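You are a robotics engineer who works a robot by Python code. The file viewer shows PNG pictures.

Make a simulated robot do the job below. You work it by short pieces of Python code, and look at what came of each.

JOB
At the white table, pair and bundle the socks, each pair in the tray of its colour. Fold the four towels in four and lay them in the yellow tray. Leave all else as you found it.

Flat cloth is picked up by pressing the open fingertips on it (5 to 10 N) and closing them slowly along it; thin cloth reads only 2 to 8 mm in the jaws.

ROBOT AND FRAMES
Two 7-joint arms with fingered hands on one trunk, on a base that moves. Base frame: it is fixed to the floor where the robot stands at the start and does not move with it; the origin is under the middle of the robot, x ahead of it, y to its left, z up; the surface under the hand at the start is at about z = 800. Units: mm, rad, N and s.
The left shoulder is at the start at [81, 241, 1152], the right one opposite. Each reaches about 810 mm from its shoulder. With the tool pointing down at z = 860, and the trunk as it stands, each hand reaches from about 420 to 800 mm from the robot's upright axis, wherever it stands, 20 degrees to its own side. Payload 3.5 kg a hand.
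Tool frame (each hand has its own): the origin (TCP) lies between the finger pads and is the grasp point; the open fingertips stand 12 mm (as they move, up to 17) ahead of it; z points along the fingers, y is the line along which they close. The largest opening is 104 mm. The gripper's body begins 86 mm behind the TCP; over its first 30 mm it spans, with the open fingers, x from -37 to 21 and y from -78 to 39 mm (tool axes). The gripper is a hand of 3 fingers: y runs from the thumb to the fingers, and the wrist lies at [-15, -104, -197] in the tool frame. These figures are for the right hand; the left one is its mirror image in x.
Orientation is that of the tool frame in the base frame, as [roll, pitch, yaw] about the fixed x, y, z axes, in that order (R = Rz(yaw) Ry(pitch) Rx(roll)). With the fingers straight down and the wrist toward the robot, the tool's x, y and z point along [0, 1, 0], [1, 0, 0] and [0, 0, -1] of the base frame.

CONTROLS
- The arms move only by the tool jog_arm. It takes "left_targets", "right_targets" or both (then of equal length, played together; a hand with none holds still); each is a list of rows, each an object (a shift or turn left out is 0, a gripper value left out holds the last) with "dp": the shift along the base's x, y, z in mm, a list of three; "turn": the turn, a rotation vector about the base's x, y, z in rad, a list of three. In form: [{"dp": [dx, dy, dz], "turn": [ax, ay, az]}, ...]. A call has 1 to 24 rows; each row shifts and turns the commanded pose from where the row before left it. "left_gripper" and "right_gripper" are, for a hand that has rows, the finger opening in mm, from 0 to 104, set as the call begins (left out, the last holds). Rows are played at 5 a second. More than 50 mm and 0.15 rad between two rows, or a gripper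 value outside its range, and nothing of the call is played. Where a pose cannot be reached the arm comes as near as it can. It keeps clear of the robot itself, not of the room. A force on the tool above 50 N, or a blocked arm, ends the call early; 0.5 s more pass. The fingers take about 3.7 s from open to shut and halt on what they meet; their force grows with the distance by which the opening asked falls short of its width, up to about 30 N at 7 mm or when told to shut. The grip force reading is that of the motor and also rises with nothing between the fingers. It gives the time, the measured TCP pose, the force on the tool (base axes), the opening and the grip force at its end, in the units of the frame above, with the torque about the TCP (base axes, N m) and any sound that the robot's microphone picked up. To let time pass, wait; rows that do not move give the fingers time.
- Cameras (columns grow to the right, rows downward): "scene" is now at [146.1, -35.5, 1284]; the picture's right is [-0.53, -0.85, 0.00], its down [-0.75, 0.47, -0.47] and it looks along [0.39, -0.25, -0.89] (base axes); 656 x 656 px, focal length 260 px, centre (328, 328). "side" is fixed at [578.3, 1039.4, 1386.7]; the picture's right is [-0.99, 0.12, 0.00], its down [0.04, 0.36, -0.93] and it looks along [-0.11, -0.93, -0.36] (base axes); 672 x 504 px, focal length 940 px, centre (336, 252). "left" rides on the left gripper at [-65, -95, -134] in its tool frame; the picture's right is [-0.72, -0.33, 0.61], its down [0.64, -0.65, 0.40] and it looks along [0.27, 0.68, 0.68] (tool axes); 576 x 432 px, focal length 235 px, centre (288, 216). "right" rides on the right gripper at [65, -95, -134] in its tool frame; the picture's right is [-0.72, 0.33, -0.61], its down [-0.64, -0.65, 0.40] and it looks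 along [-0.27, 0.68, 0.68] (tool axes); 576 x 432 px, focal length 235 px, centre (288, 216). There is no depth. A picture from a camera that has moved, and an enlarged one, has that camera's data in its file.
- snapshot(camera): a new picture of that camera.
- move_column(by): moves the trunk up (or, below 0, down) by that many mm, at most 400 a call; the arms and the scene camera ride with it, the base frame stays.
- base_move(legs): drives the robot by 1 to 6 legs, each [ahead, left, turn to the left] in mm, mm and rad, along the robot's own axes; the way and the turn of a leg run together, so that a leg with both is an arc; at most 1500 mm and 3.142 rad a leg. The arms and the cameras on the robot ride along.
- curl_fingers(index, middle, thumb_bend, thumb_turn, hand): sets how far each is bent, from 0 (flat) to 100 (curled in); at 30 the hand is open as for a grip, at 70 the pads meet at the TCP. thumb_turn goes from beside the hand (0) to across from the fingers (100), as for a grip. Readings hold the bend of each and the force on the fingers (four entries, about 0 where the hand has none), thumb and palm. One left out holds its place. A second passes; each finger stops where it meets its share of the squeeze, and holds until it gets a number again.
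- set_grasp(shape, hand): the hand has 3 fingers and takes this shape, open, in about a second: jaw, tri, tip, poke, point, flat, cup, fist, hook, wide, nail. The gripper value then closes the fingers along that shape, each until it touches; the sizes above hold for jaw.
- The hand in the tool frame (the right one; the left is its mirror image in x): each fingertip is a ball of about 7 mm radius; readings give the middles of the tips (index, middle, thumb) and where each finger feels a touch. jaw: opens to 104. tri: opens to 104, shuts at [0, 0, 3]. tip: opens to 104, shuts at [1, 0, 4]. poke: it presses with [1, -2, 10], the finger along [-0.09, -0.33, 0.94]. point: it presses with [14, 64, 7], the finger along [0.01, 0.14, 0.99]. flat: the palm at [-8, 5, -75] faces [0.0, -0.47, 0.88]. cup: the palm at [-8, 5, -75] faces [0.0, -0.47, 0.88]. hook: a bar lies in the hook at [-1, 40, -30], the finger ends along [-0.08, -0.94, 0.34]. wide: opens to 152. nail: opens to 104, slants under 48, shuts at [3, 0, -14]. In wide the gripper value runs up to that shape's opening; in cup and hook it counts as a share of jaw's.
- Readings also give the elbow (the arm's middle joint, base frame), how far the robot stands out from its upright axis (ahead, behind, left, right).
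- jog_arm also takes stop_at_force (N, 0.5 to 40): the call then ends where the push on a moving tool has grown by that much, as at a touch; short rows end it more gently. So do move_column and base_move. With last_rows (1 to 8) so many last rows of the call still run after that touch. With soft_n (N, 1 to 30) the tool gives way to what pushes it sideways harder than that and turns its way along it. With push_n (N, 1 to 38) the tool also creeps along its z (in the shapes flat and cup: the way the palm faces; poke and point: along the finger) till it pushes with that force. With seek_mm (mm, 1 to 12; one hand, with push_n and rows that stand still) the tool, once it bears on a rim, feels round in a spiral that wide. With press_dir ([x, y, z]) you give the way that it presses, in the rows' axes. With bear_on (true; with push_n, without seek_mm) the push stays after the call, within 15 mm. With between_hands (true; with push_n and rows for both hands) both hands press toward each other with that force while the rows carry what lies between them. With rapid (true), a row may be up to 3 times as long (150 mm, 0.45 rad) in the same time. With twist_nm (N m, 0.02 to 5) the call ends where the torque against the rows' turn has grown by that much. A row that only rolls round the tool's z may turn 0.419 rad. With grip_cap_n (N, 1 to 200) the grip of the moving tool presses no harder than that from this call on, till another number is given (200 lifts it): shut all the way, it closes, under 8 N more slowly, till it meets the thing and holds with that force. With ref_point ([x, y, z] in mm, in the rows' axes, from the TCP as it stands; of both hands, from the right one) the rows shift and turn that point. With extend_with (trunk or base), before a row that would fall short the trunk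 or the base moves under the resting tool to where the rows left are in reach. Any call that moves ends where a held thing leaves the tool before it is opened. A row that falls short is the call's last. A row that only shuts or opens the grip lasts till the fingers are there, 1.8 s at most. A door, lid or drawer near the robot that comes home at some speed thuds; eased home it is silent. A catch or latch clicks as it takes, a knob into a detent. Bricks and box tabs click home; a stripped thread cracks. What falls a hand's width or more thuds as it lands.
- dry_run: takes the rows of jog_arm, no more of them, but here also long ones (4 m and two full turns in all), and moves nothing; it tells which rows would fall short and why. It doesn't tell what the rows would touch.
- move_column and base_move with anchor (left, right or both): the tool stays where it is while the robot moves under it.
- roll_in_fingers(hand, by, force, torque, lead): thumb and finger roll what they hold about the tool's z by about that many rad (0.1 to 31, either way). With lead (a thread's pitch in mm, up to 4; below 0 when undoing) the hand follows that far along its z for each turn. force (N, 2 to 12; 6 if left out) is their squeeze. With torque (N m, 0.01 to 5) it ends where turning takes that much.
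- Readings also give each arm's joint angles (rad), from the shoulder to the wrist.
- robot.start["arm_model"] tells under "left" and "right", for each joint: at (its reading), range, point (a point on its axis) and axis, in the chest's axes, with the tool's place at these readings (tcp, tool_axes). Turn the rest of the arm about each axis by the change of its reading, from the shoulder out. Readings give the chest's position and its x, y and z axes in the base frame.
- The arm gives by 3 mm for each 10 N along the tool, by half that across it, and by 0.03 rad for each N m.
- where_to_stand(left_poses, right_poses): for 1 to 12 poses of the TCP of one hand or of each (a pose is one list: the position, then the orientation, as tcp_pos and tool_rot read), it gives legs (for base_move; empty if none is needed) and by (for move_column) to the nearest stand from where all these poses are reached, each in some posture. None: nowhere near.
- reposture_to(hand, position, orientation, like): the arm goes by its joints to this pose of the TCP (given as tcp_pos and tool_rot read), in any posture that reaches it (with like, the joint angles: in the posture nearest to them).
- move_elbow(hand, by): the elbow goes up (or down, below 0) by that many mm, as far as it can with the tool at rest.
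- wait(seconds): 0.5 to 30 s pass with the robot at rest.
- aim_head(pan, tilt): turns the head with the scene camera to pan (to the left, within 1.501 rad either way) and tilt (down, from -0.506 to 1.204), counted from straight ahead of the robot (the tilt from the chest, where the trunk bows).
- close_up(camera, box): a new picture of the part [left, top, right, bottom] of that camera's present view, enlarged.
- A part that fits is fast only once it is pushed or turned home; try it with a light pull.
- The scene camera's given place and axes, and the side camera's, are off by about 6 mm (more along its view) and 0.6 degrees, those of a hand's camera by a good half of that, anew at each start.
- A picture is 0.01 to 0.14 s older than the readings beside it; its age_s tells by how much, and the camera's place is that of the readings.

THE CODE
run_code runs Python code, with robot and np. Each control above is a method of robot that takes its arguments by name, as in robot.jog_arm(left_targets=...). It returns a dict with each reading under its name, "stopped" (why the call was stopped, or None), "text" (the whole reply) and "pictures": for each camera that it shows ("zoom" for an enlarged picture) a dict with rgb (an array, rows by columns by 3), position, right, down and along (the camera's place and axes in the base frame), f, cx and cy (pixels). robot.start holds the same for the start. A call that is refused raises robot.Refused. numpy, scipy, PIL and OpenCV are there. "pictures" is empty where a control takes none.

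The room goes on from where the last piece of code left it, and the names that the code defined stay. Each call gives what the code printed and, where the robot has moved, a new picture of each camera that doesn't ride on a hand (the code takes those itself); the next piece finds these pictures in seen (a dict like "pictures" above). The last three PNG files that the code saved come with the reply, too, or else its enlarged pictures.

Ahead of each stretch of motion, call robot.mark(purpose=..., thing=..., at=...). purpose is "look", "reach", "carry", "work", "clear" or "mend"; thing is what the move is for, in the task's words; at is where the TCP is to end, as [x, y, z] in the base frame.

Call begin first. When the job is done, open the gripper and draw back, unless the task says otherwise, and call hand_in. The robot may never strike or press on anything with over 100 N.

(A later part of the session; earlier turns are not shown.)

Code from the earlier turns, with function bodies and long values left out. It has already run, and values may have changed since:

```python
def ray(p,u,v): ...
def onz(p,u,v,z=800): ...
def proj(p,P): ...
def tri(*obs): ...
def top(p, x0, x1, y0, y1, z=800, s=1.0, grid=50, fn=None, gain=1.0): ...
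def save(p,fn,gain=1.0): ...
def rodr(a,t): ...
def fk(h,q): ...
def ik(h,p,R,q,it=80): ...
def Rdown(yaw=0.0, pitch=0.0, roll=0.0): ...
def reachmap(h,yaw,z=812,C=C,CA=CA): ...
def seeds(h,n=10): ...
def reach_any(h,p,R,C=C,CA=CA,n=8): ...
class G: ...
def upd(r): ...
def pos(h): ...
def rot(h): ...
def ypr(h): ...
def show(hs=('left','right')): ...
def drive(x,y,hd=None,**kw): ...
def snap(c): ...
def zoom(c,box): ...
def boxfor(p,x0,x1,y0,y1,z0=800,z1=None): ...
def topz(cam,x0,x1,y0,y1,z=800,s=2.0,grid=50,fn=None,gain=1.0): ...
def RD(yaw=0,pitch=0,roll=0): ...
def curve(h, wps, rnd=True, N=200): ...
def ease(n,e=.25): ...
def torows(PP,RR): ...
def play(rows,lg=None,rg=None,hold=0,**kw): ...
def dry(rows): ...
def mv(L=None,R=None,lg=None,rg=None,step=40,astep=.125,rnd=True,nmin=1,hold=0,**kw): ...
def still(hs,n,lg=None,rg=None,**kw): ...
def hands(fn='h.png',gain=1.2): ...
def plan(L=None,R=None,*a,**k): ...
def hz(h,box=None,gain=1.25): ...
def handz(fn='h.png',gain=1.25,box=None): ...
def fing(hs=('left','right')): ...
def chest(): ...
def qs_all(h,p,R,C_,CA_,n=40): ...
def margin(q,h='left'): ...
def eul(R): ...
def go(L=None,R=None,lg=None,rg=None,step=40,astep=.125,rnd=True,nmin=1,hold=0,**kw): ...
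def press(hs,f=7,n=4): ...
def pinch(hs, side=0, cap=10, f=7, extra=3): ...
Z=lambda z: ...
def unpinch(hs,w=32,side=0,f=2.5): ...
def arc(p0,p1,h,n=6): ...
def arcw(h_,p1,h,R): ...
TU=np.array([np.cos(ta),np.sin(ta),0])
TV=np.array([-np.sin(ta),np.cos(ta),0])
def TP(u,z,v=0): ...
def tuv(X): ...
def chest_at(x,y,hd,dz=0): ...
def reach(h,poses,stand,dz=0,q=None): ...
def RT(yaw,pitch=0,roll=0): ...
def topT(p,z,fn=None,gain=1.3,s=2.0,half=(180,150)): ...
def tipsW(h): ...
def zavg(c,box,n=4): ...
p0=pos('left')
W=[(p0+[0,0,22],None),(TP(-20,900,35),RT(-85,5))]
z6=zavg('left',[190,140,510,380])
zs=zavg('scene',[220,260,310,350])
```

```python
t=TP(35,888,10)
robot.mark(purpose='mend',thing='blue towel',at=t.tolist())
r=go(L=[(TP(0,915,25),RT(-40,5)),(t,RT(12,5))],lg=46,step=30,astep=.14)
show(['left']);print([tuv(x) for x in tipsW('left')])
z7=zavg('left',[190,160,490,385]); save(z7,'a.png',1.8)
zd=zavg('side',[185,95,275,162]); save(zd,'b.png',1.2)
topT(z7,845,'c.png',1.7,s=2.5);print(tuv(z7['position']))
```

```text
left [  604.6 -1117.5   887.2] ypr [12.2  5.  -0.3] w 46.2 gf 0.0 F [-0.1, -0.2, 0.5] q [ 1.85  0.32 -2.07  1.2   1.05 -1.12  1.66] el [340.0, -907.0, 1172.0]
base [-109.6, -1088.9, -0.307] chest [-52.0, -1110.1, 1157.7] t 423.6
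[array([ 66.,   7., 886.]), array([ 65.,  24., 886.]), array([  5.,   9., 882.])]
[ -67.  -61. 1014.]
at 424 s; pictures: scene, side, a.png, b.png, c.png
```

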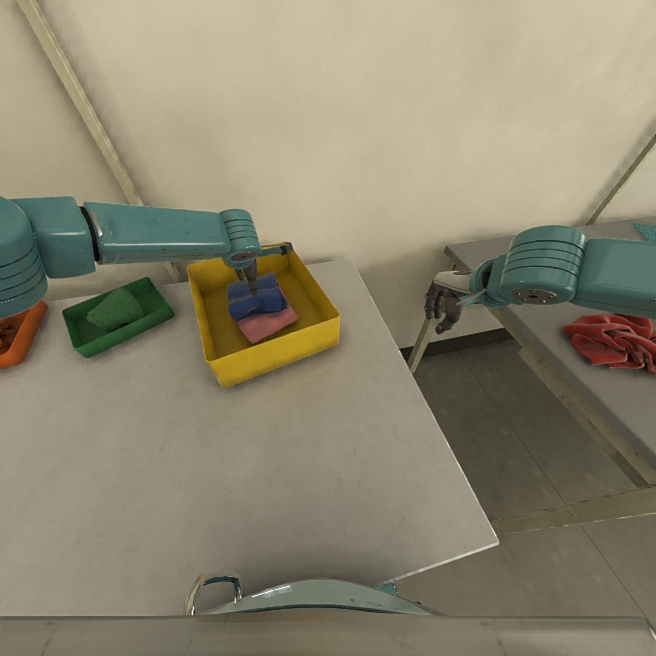

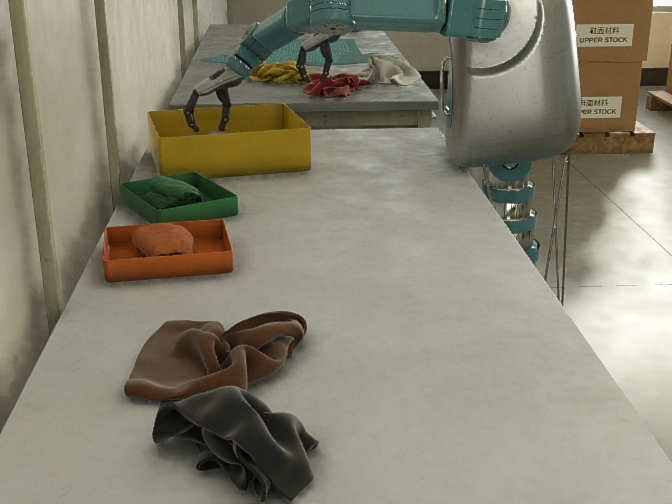

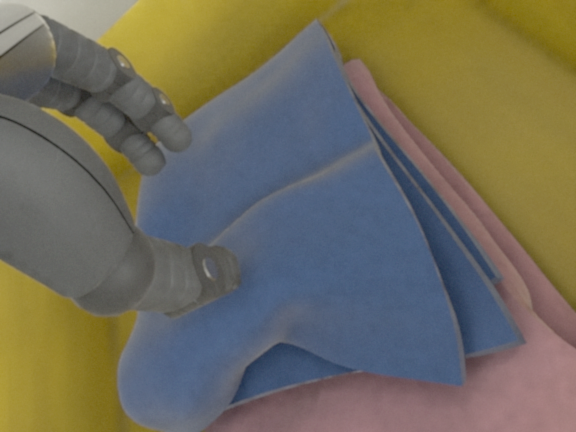

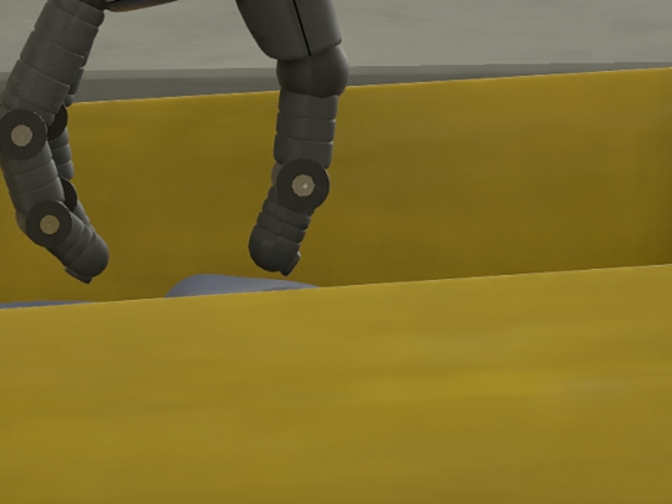

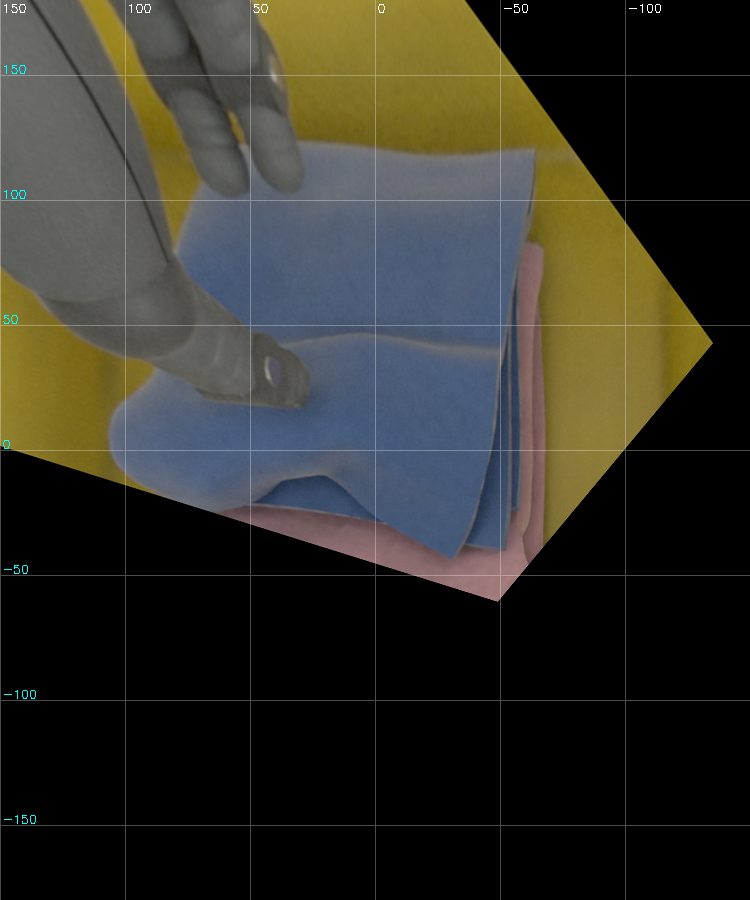

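```python
t=TP(31,853,14)
robot.mark(purpose='mend',thing='blue towel',at=t.tolist())
r=go(L=[(t,None)],step=14)
show(['left'])
r=play({'left':[{'dp':(TU*1.0).tolist()}]*8+[{}]*4},lg=0,grip_cap_n=8)
show(['left']);fing(['left'])
z7=zavg('left',[170,150,470,375],2); save(z7,'a.png',1.8)
```

```text
left [  599.9 -1114.8   854.5] ypr [12.1  5.  -0.2] w 46.0 gf 0.1 F [0.3, -0.1, 2.3] q [ 1.8   0.31 -2.11  1.19  1.01 -1.07  1.72] el [341.0, -910.0, 1157.0]
base [-109.6, -1088.9, -0.307] chest [-52.1, -1110.1, 1157.4] t 424.9
left [  607.  -1114.4   854.5] ypr [12.1  5.  -0.2] w 0.0 gf 7.9 F [0.1, -0.1, 1.6] q [ 1.79  0.3  -2.1   1.15  1.02 -1.06  1.69] el [341.0, -913.0, 1155.0]
base [-109.6, -1088.9, -0.307] chest [-52.0, -1110.1, 1157.4] t 427.9
left gap 17.1 [[-5.8, 3.7, 5.3], [12.0, 4.1, 6.0], [0.6, -13.2, 3.9]] bend [68.0, 70.0, 70.0, 100.0] ff [0.1, 0.1, 0.1, 0.0, 0.0, 0.0] gf 7.9 w 0.0
at 428 s; pictures: scene, side, a.png
```

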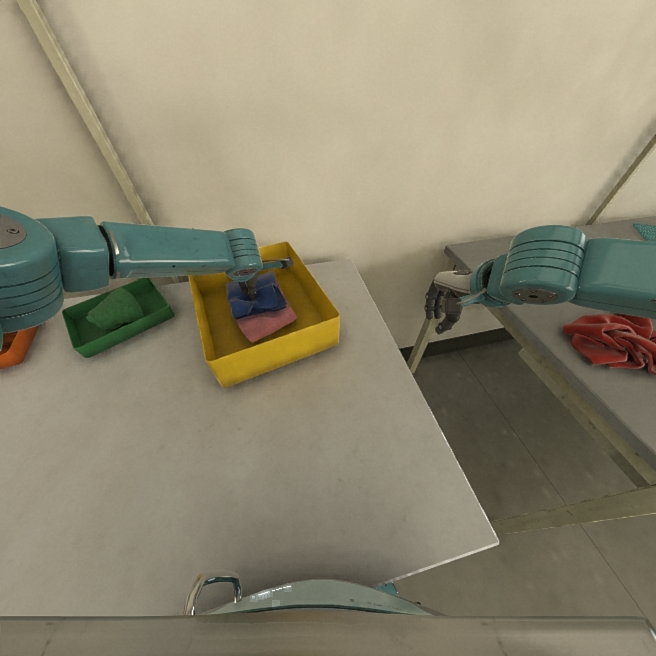

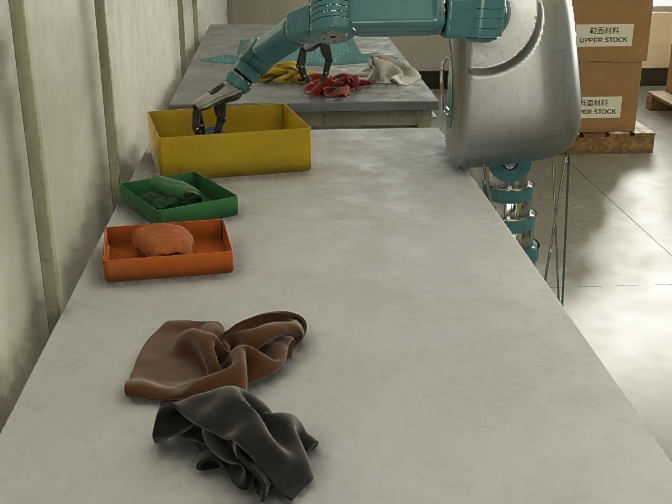

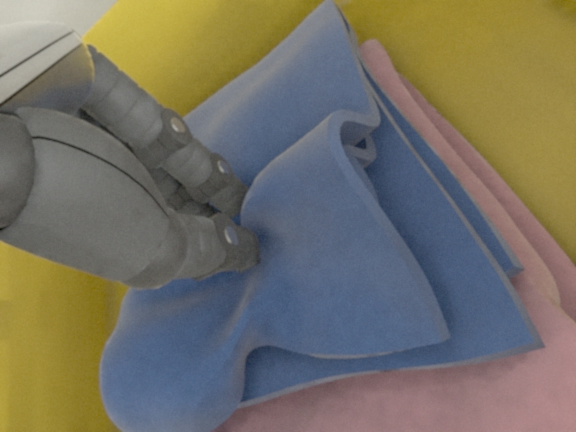

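```python
t=TP(75,908,14)
robot.mark(purpose='mend',thing='blue towel',at=t.tolist())
r=go(L=[(TP(48,880,14),None),(t,RT(12,14))],step=14)
show(['left']);fing(['left'])
z7=zavg('left',[150,150,490,405],2); save(z7,'a.png',1.8)
zd=zavg('side',[160,80,280,170],2); save(zd,'b.png',1.2)
zs=zavg('scene',[215,250,315,350],2); save(zs,'c.png',1.8)
```

```text
left [  643.8 -1107.8   907.2] ypr [11.9 14.  -1.1] w 0.0 gf 8.0 F [0.2, 0.1, 0.2] q [ 1.87  0.3  -2.13  1.14  0.92 -1.06  1.74] el [340.0, -911.0, 1176.0]
base [-109.6, -1088.9, -0.307] chest [-51.9, -1110.0, 1157.7] t 429.5
left gap 15.7 [[-7.0, 4.5, 5.3], [12.6, 3.8, 5.1], [0.7, -11.5, 3.9]] bend [69.0, 70.0, 70.0, 100.0] ff [0.0, 0.0, 0.1, 0.0, 0.0, 0.1] gf 8.0 w 0.0
at 430 s; pictures: scene, side, a.png, b.png, c.png
```

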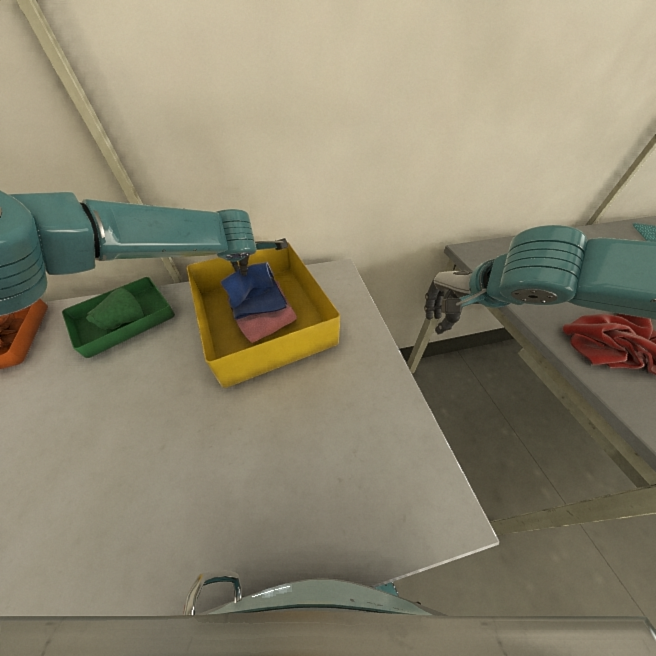

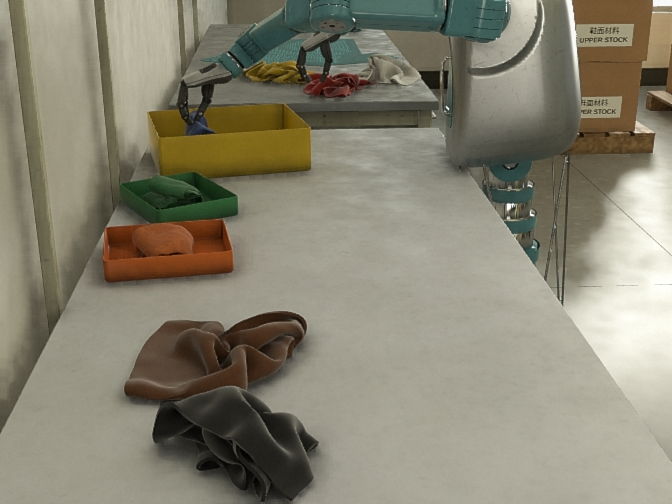

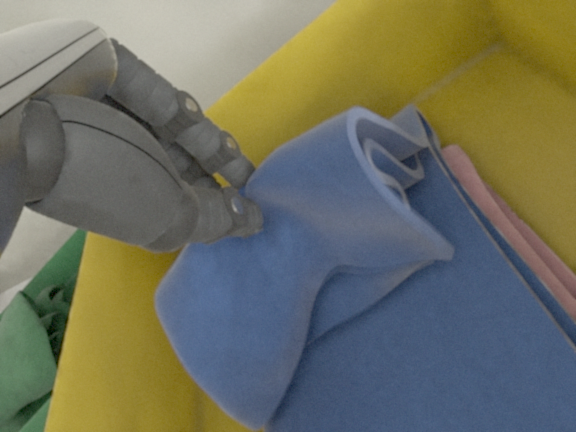

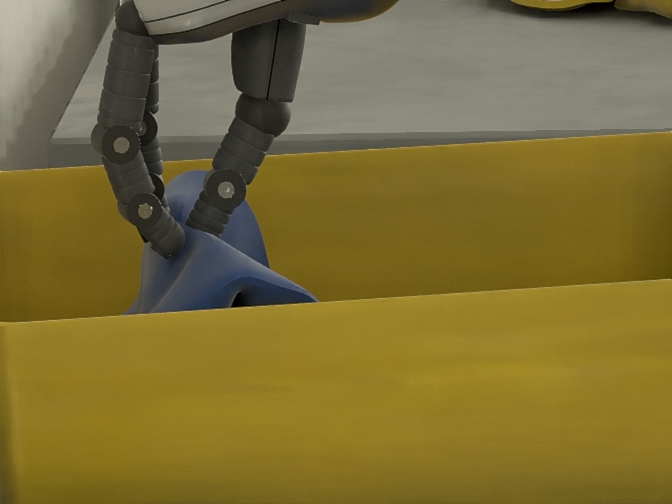

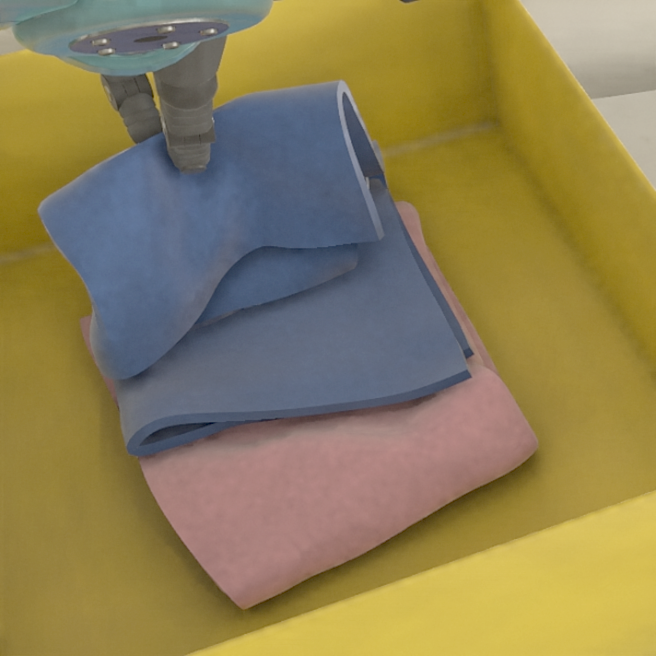

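```python
t=TP(22,905,12)
robot.mark(purpose='mend',thing='blue towel',at=t.tolist())
r=go(L=[(TP(55,915,13),RT(11,3)),(t,RT(9,-12))],step=12,astep=.09)
show(['left']);fing(['left'])
z7=zavg('left',[150,150,490,405],2); save(z7,'a.png',1.8)
zd=zavg('side',[160,80,280,170],2); save(zd,'b.png',1.2)
zs=zavg('scene',[215,250,315,350],2); save(zs,'c.png',1.8)
```

```text
left [  590.6 -1117.7   905.1] ypr [  8.7 -12.1   0.1] w 0.0 gf 7.8 F [0.3, 0.0, 0.5] q [ 1.83  0.31 -1.92  0.97  1.42 -1.17  1.2 ] el [340.0, -912.0, 1171.0]
base [-109.6, -1088.9, -0.307] chest [-52.0, -1110.1, 1157.7] t 432.0
left gap 15.9 [[-7.2, 4.0, 3.7], [10.4, 2.9, 4.7], [0.1, -12.5, 5.9]] bend [70.0, 71.0, 70.0, 100.0] ff [0.1, 0.0, 0.0, 0.1, 0.0, 0.0] gf 7.8 w 0.0
at 432 s; pictures: scene, side, a.png, b.png, c.png
```

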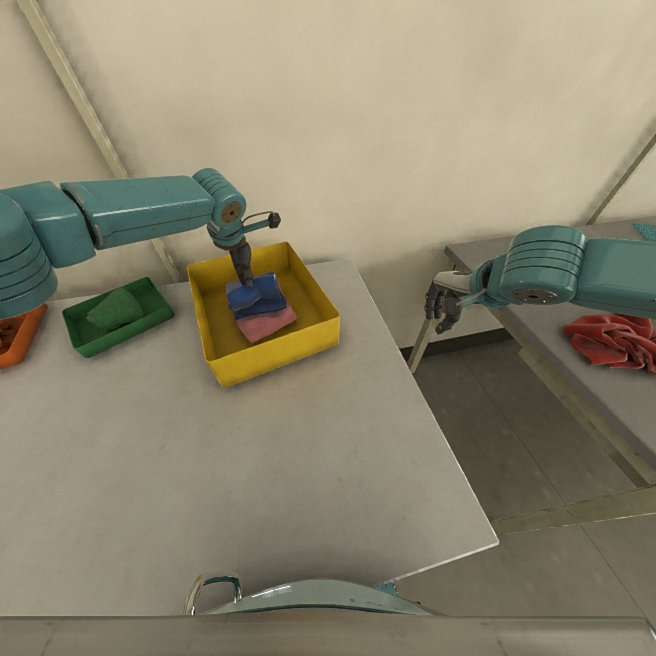

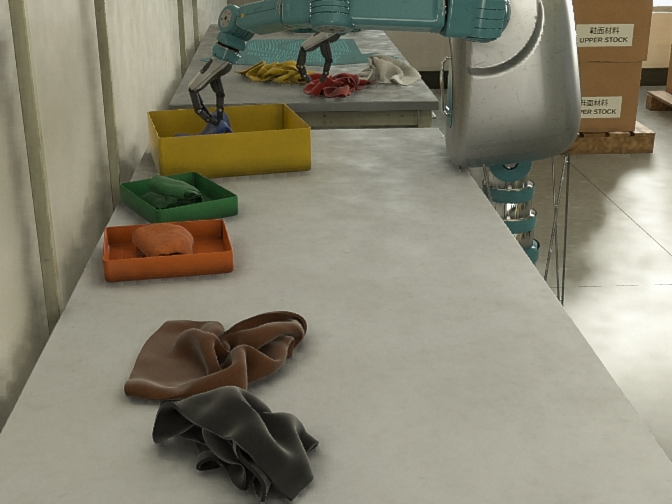

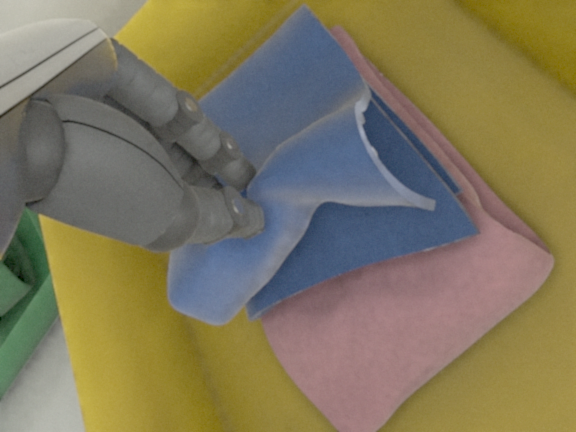

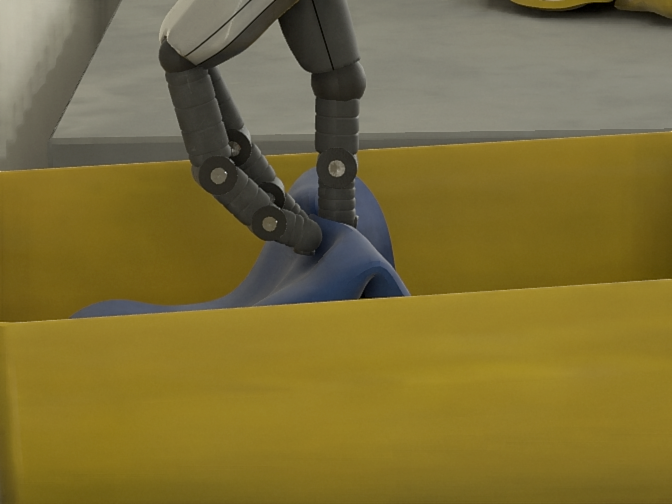

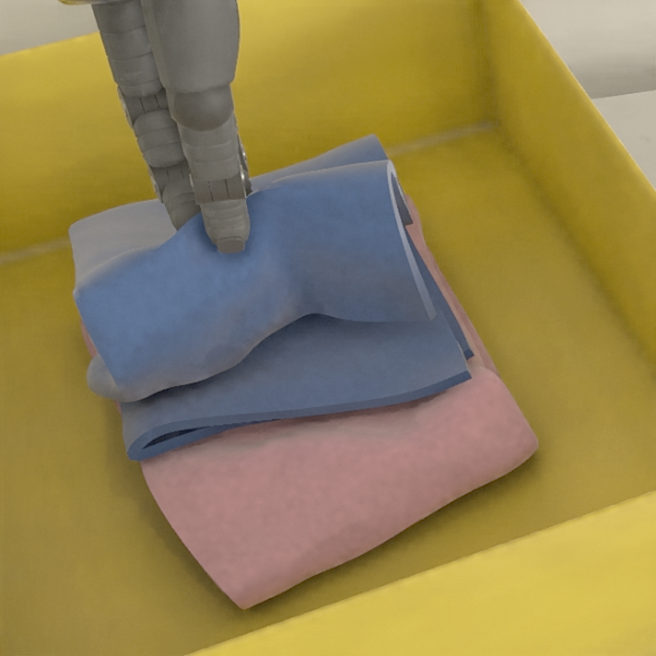

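```python
t=TP(92,878,14)
robot.mark(purpose='mend',thing='blue towel',at=t.tolist())
r=go(L=[(TP(60,905,13),RT(10,4)),(t,RT(11,14))],step=16,astep=.12)
r=play({'left':[{}]*4},lg=34)
t2=TP(-18,880,10)
r=go(L=[(TP(85,915,14),None),(TP(10,925,12),RT(4,8)),(t2,RT(2,5))],lg=36,step=25)
show(['left']);print([tuv(x) for x in tipsW('left')])
z7=zavg('left',[190,150,490,375],3); save(z7,'a.png',1.8)
zs=zavg('scene',[215,250,315,350],2); save(zs,'b.png',1.8)
topT(z7,833,'c.png',1.7,s=2.5)
```

```text
left [  551.4 -1126.3   880.2] ypr [1.8 5.  0.7] w 35.2 gf 0.0 F [0.2, 0.5, 0.1] q [ 1.92  0.4  -2.13  1.51  0.96 -1.09  1.74] el [340.0, -882.0, 1189.0]
base [-109.6, -1088.9, -0.307] chest [-52.1, -1110.1, 1157.8] t 437.8
[array([  6.,   1., 878.]), array([  9.,  18., 878.]), array([-44.,  12., 875.])]
at 438 s; pictures: scene, side, a.png, b.png, c.png
```

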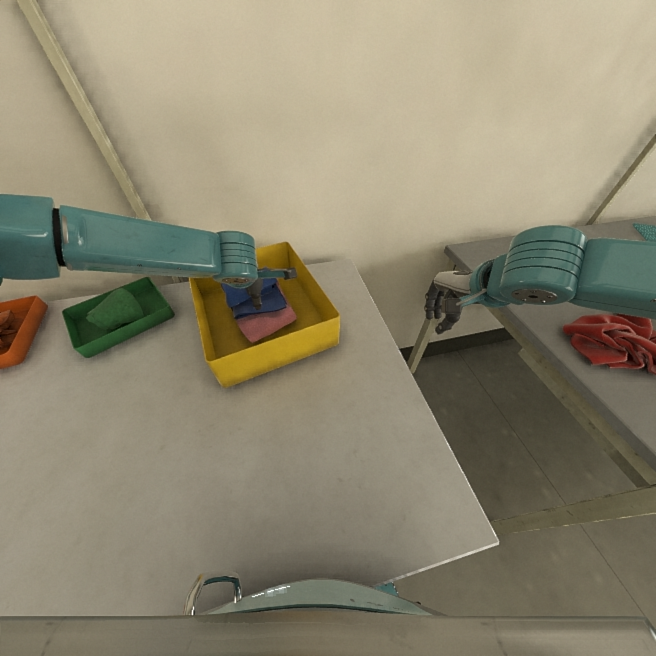

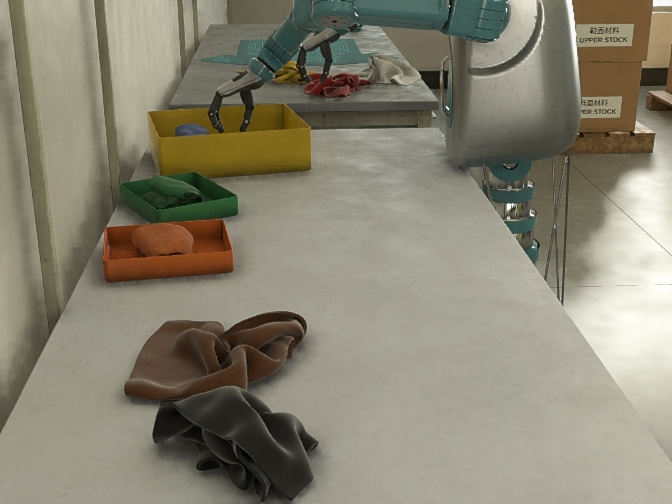

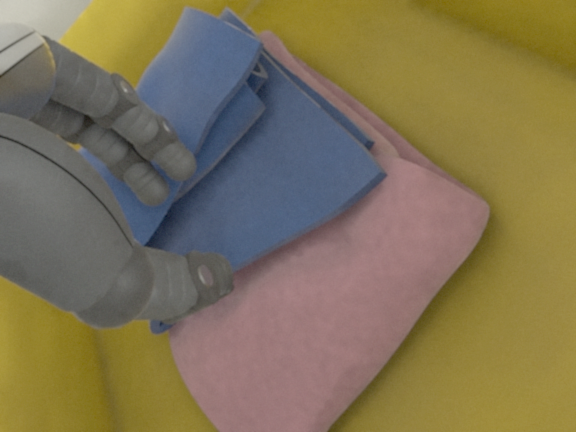

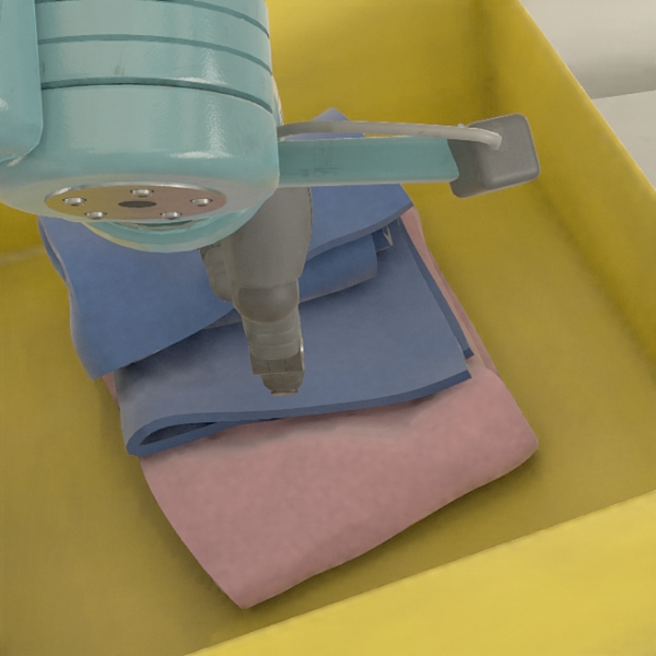

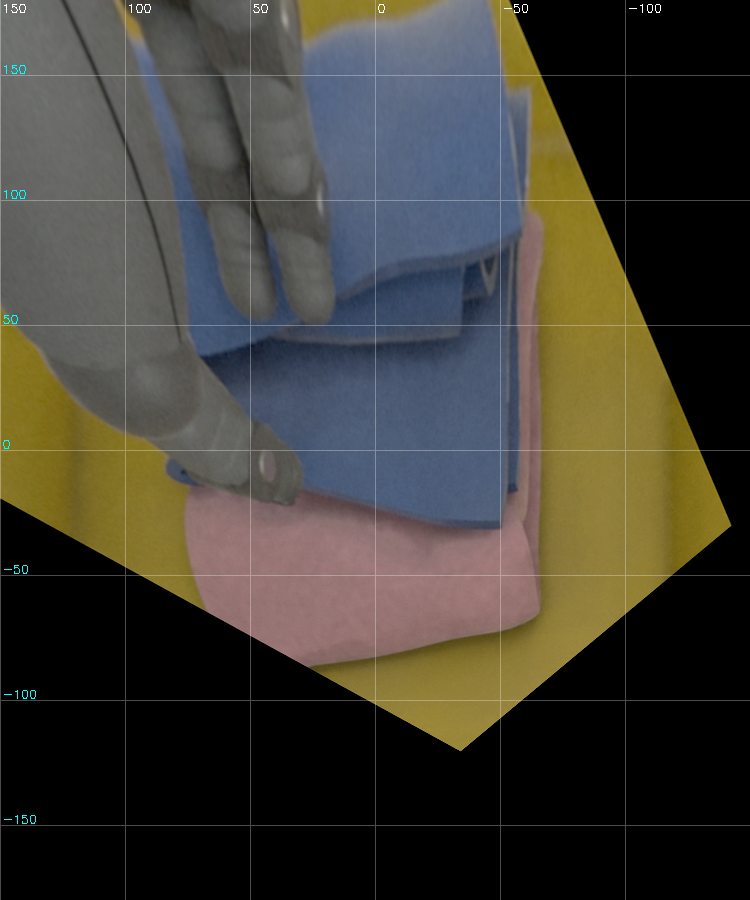

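```python
t=TP(-5,850,14)
robot.mark(purpose='mend',thing='blue towel',at=TP(-5,838,14).tolist())
r=go(L=[(t,RT(1,7))],step=16)
r=play({'left':[{'dp':[0,0,-3]}]*7},stop_at_force=3); print(r['stopped'])
show(['left']);print([tuv(x) for x in tipsW('left')])
z7=zavg('left',[200,170,400,320],3); save(z7,'a.png',1.9)
```

```text
STOPPED: stopped in row 7 (left hand): the force on the tool changed by as much as was asked; the commanded pose now lies on the row's line, as far along as the tool got
stopped in row 7 (left hand): the force on the tool changed by as much as was asked; the commanded pose now lies on the row's line, as far along as the tool got
left [  564.2 -1119.9   835. ] ypr [1.  7.2 0.6] w 36.1 gf 0.0 F [-0.4, -0.1, 3.2] q [ 1.82  0.38 -2.17  1.43  0.83 -1.01  1.81] el [342.0, -887.0, 1160.0]
base [-109.6, -1088.9, -0.307] chest [-52.4, -1110.1, 1157.8] t 441.1
[array([ 20.,   5., 834.]), array([ 22.,  22., 834.]), array([-30.,  17., 828.])]
at 441 s; pictures: scene, side, a.png
```

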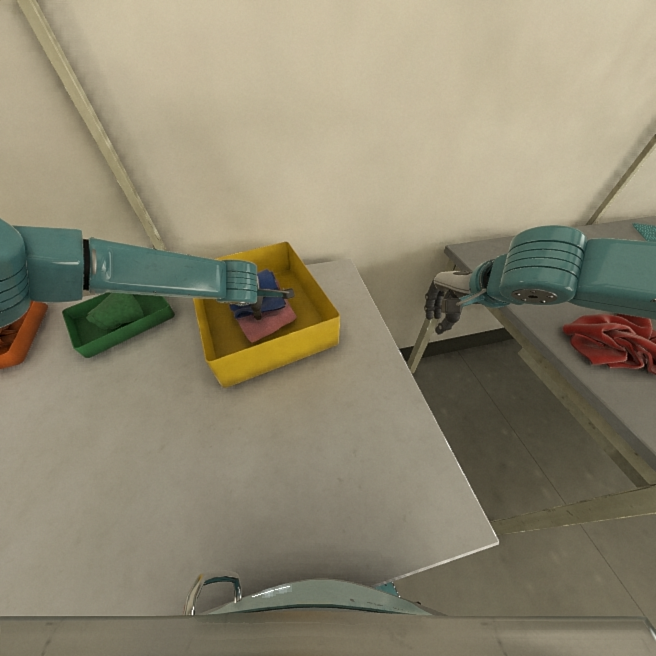

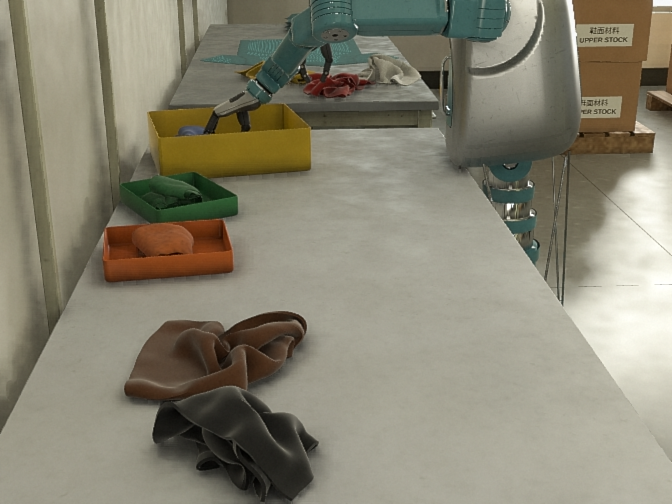

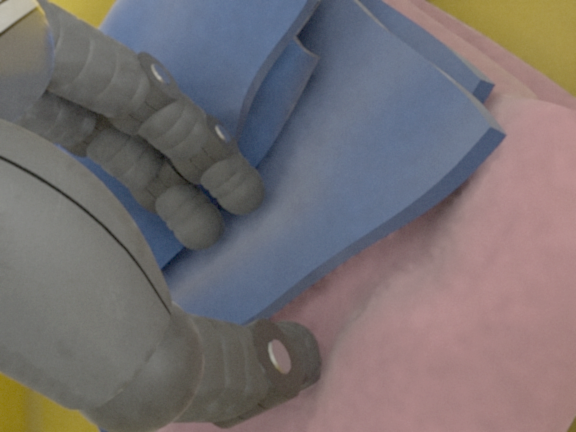

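```python
y=rot('left')[:,1].copy();y[2]=0;y/=np.linalg.norm(y)
rows=[{'dp':(y*2.2+[0,0,dz]).tolist()} for dz in (2,1,1,1,0.5,0.5,0)]+[{}]*3
robot.mark(purpose='mend',thing='blue towel',at=TP(10,841,13).tolist())
r=play({'left':rows},lg=0,grip_cap_n=9)
show(['left']);fing(['left'])
z7=zavg('left',[180,150,420,330],2); save(z7,'a.png',1.9)
r=go(L=[(pos('left')+TU*12+[0,0,35],None)],step=14)
fing(['left'])
z8=zavg('left',[170,150,490,390],2); save(z8,'b.png',1.9)
zs=zavg('scene',[215,250,315,350],2); save(zs,'c.png',1.8)
```

```text
left [  579.5 -1119.6   840.6] ypr [1.  7.  0.5] w 0.0 gf 9.1 F [-0.4, -0.1, 2.1] q [ 1.81  0.37 -2.16  1.36  0.86 -0.98  1.74] el [342.0, -890.0, 1160.0]
base [-109.6, -1088.9, -0.307] chest [-52.3, -1110.1, 1157.8] t 443.4
left gap 18.2 [[-5.8, 3.9, 5.0], [12.6, 4.9, 4.5], [1.4, -13.8, 3.7]] bend [70.0, 70.0, 70.0, 100.0] ff [0.0, 0.1, 0.1, 0.0, 0.0, 0.1] gf 9.1 w 0.0
left gap 18.3 [[-6.9, 4.1, 4.5], [12.6, 4.9, 4.5], [1.4, -13.8, 3.7]] bend [70.0, 70.0, 70.0, 100.0] ff [0.0, 0.0, 0.0, 0.0, 0.1, 0.0] gf 9.0 w 0.0
at 445 s; pictures: scene, side, a.png, b.png, c.png
```

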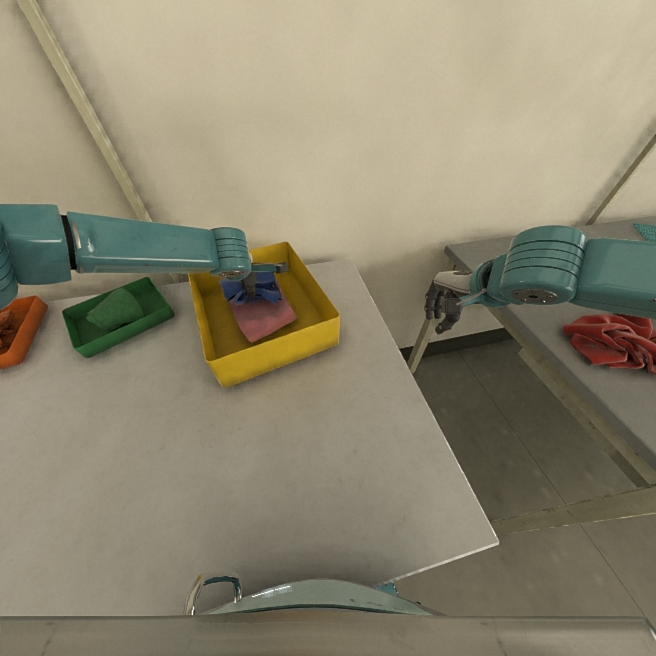

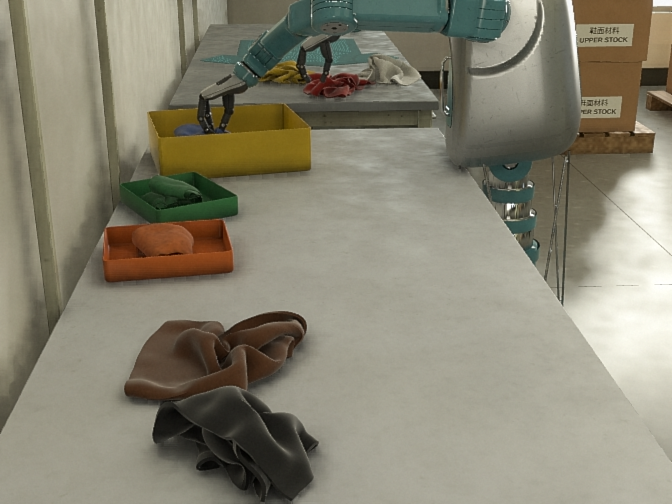

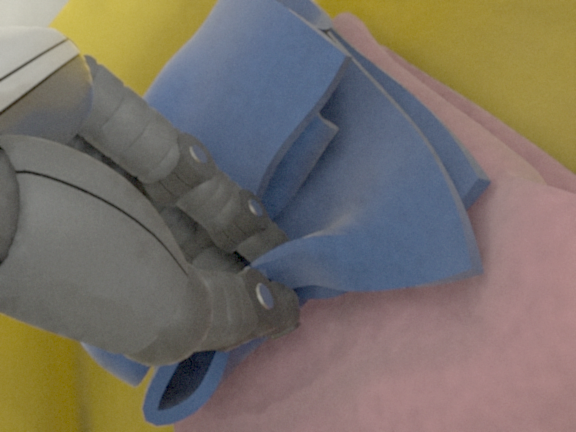

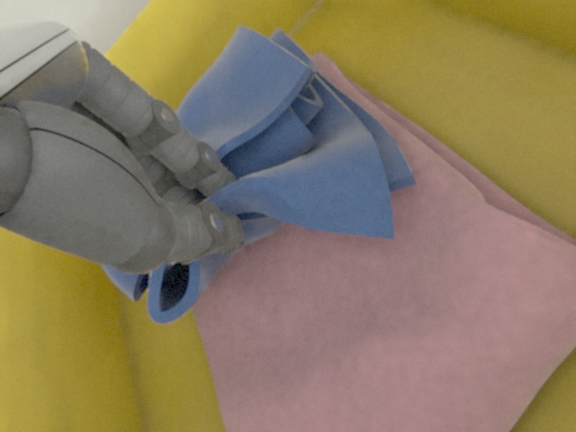

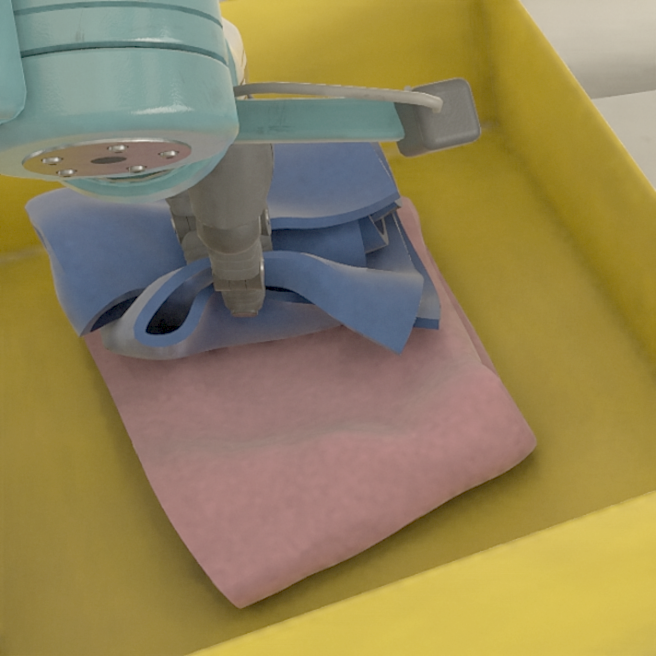

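```python
t=TP(-35,1205,12)
robot.mark(purpose='mend',thing='blue towel',at=t.tolist())
r=go(L=[(TP(55,960,13),RT(4,12)),(TP(50,1100,12),RT(6,18)),(TP(20,1190,12),None),(t,RT(8,20))],step=28)
upd(robot.wait(seconds=0.6))
show(['left']);fing(['left'])
z8=snap('left'); save(z8,'a.png',1.7)
zd=zavg('side',[130,0,350,165],2); save(zd,'b.png',1.2)
zs=zavg('scene',[130,140,350,360],2); save(zs,'c.png',1.6)
```

```text
left [  534.7 -1125.3  1204.8] ypr [ 8.1 20.   0.5] w 0.0 gf 8.8 F [0.7, 0.4, 0.0] q [ 2.47  0.38 -1.94  1.52  1.25 -1.47  1.51] el [277.0, -871.0, 1340.0]
base [-109.6, -1088.9, -0.307] chest [-51.9, -1110.1, 1157.4] t 449.4
left gap 16.3 [[-6.9, 4.1, 4.5], [12.6, 4.9, 4.5], [1.4, -11.8, 3.9]] bend [69.0, 70.0, 70.0, 100.0] ff [0.1, 0.0, 0.0, 0.0, 0.1, 0.0] gf 8.8 w 0.0
at 452 s; pictures: scene, side, a.png, b.png, c.png
```

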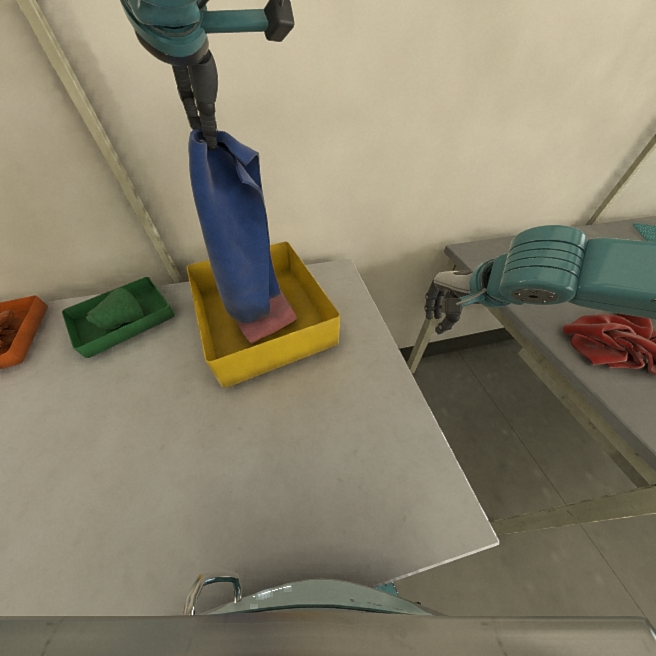

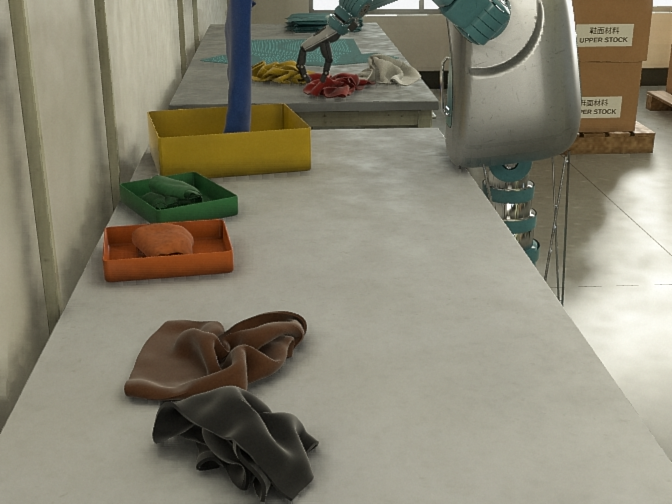

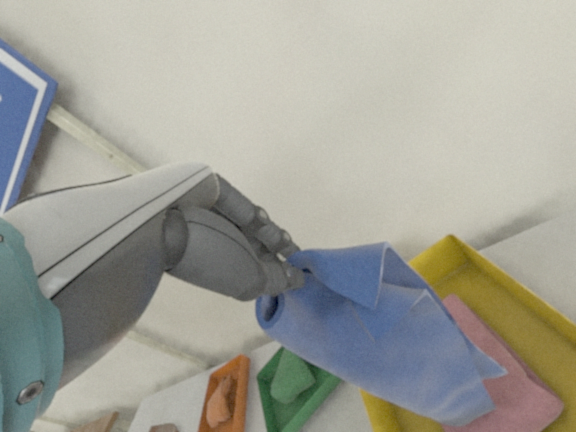

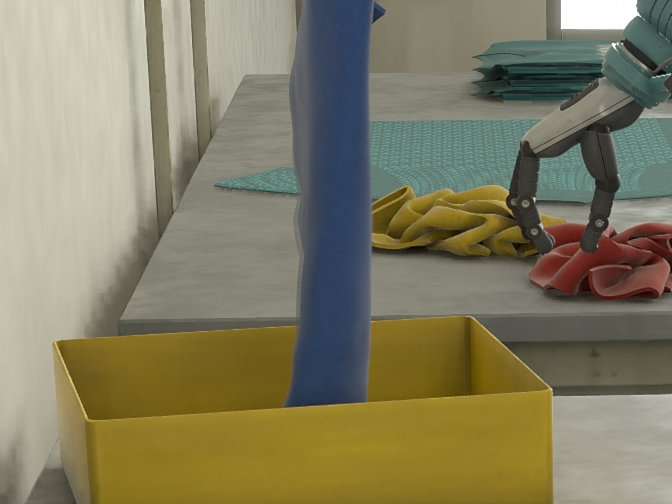

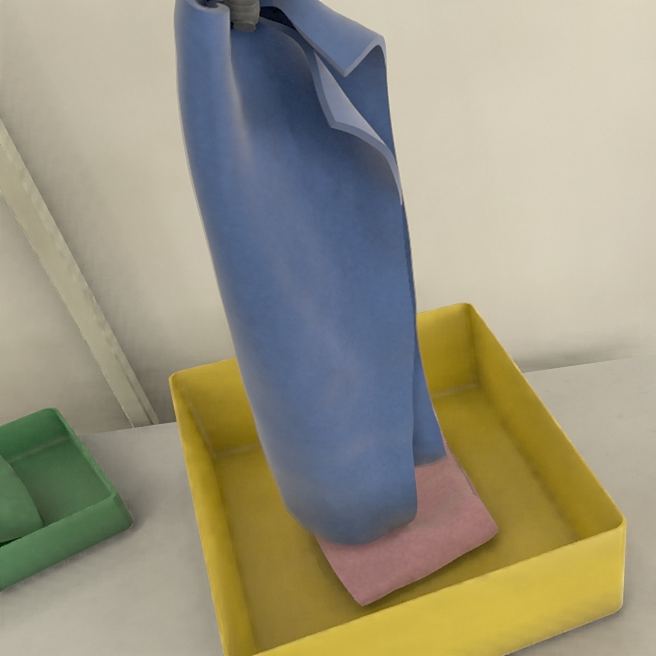

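```python
z9=zavg('left',[380,290,570,432],2); save(z9,'a.png',1.5)
for n,a,b in [('nearR',(494,408),(417,518)),('farR',(507,372),(446,456)),('topOuterR',(376,308),(346,74)),('topInnerR',(380,342),(333,127))]:
    X,e=tri((z8,*a),(zs,*b)); print(n,tuv(X),e)
for b in [(290,510),(340,545),(380,538)]: print(tuv(onz(zs,*b,858)))
print(tuv(zs['position']))
for b in [(362,605),(497,535),(446,445)]: print('pink',tuv(onz(zs,*b,815)))
```

```text
nearR [-50.  -0. 850.] [0.3, 0.3]
farR [-38. -39. 892.] [3.6, 3.6]
topOuterR [ -80.  -15. 1176.] [2.7, 2.7]
topInnerR [ -86.   -2. 1157.] [2.4, 2.4]
[ -5.  91. 858.]
[-61.  64. 858.]
[-67.  34. 858.]
[-514.   66. 1304.]
pink [-89.  64. 815.]
pink [-64. -61. 815.]
pink [ 69. -60. 815.]
at 453 s; pictures: a.png
```

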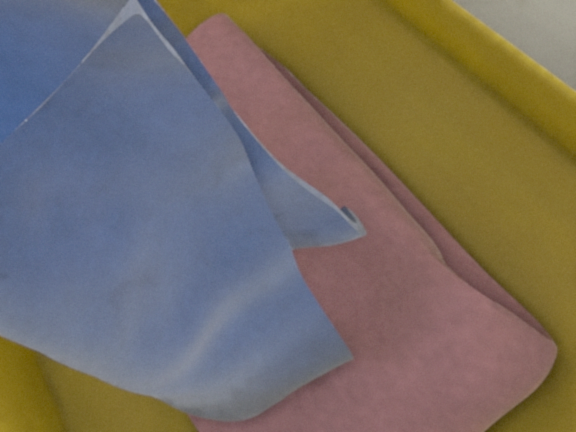

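```python
t=TP(12,1133,4)
robot.mark(purpose='mend',thing='blue towel',at=t.tolist())
r=go(L=[(TP(-72,1198,6),None),(TP(-68,1178,4),None),(TP(-35,1168,4),None),(t,RT(8,20))],step=14)
show(['left'])
z8=zavg('left',[300,230,570,432],2); save(z8,'a.png',1.6)
zs=zavg('scene',[190,220,330,360],2); save(zs,'b.png',1.7)
topT(zs,828,'c.png',1.6,s=2)
```

```text
left [  582.2 -1127.8  1133. ] ypr [ 8.1 20.1 -0.2] w 0.0 gf 9.1 F [0.6, 0.6, -0.2] q [ 2.33  0.37 -2.02  1.46  1.13 -1.34  1.58] el [302.0, -881.0, 1304.0]
base [-109.6, -1088.9, -0.307] chest [-52.1, -1110.0, 1157.8] t 455.5
at 457 s; pictures: scene, side, a.png, b.png, c.png
```

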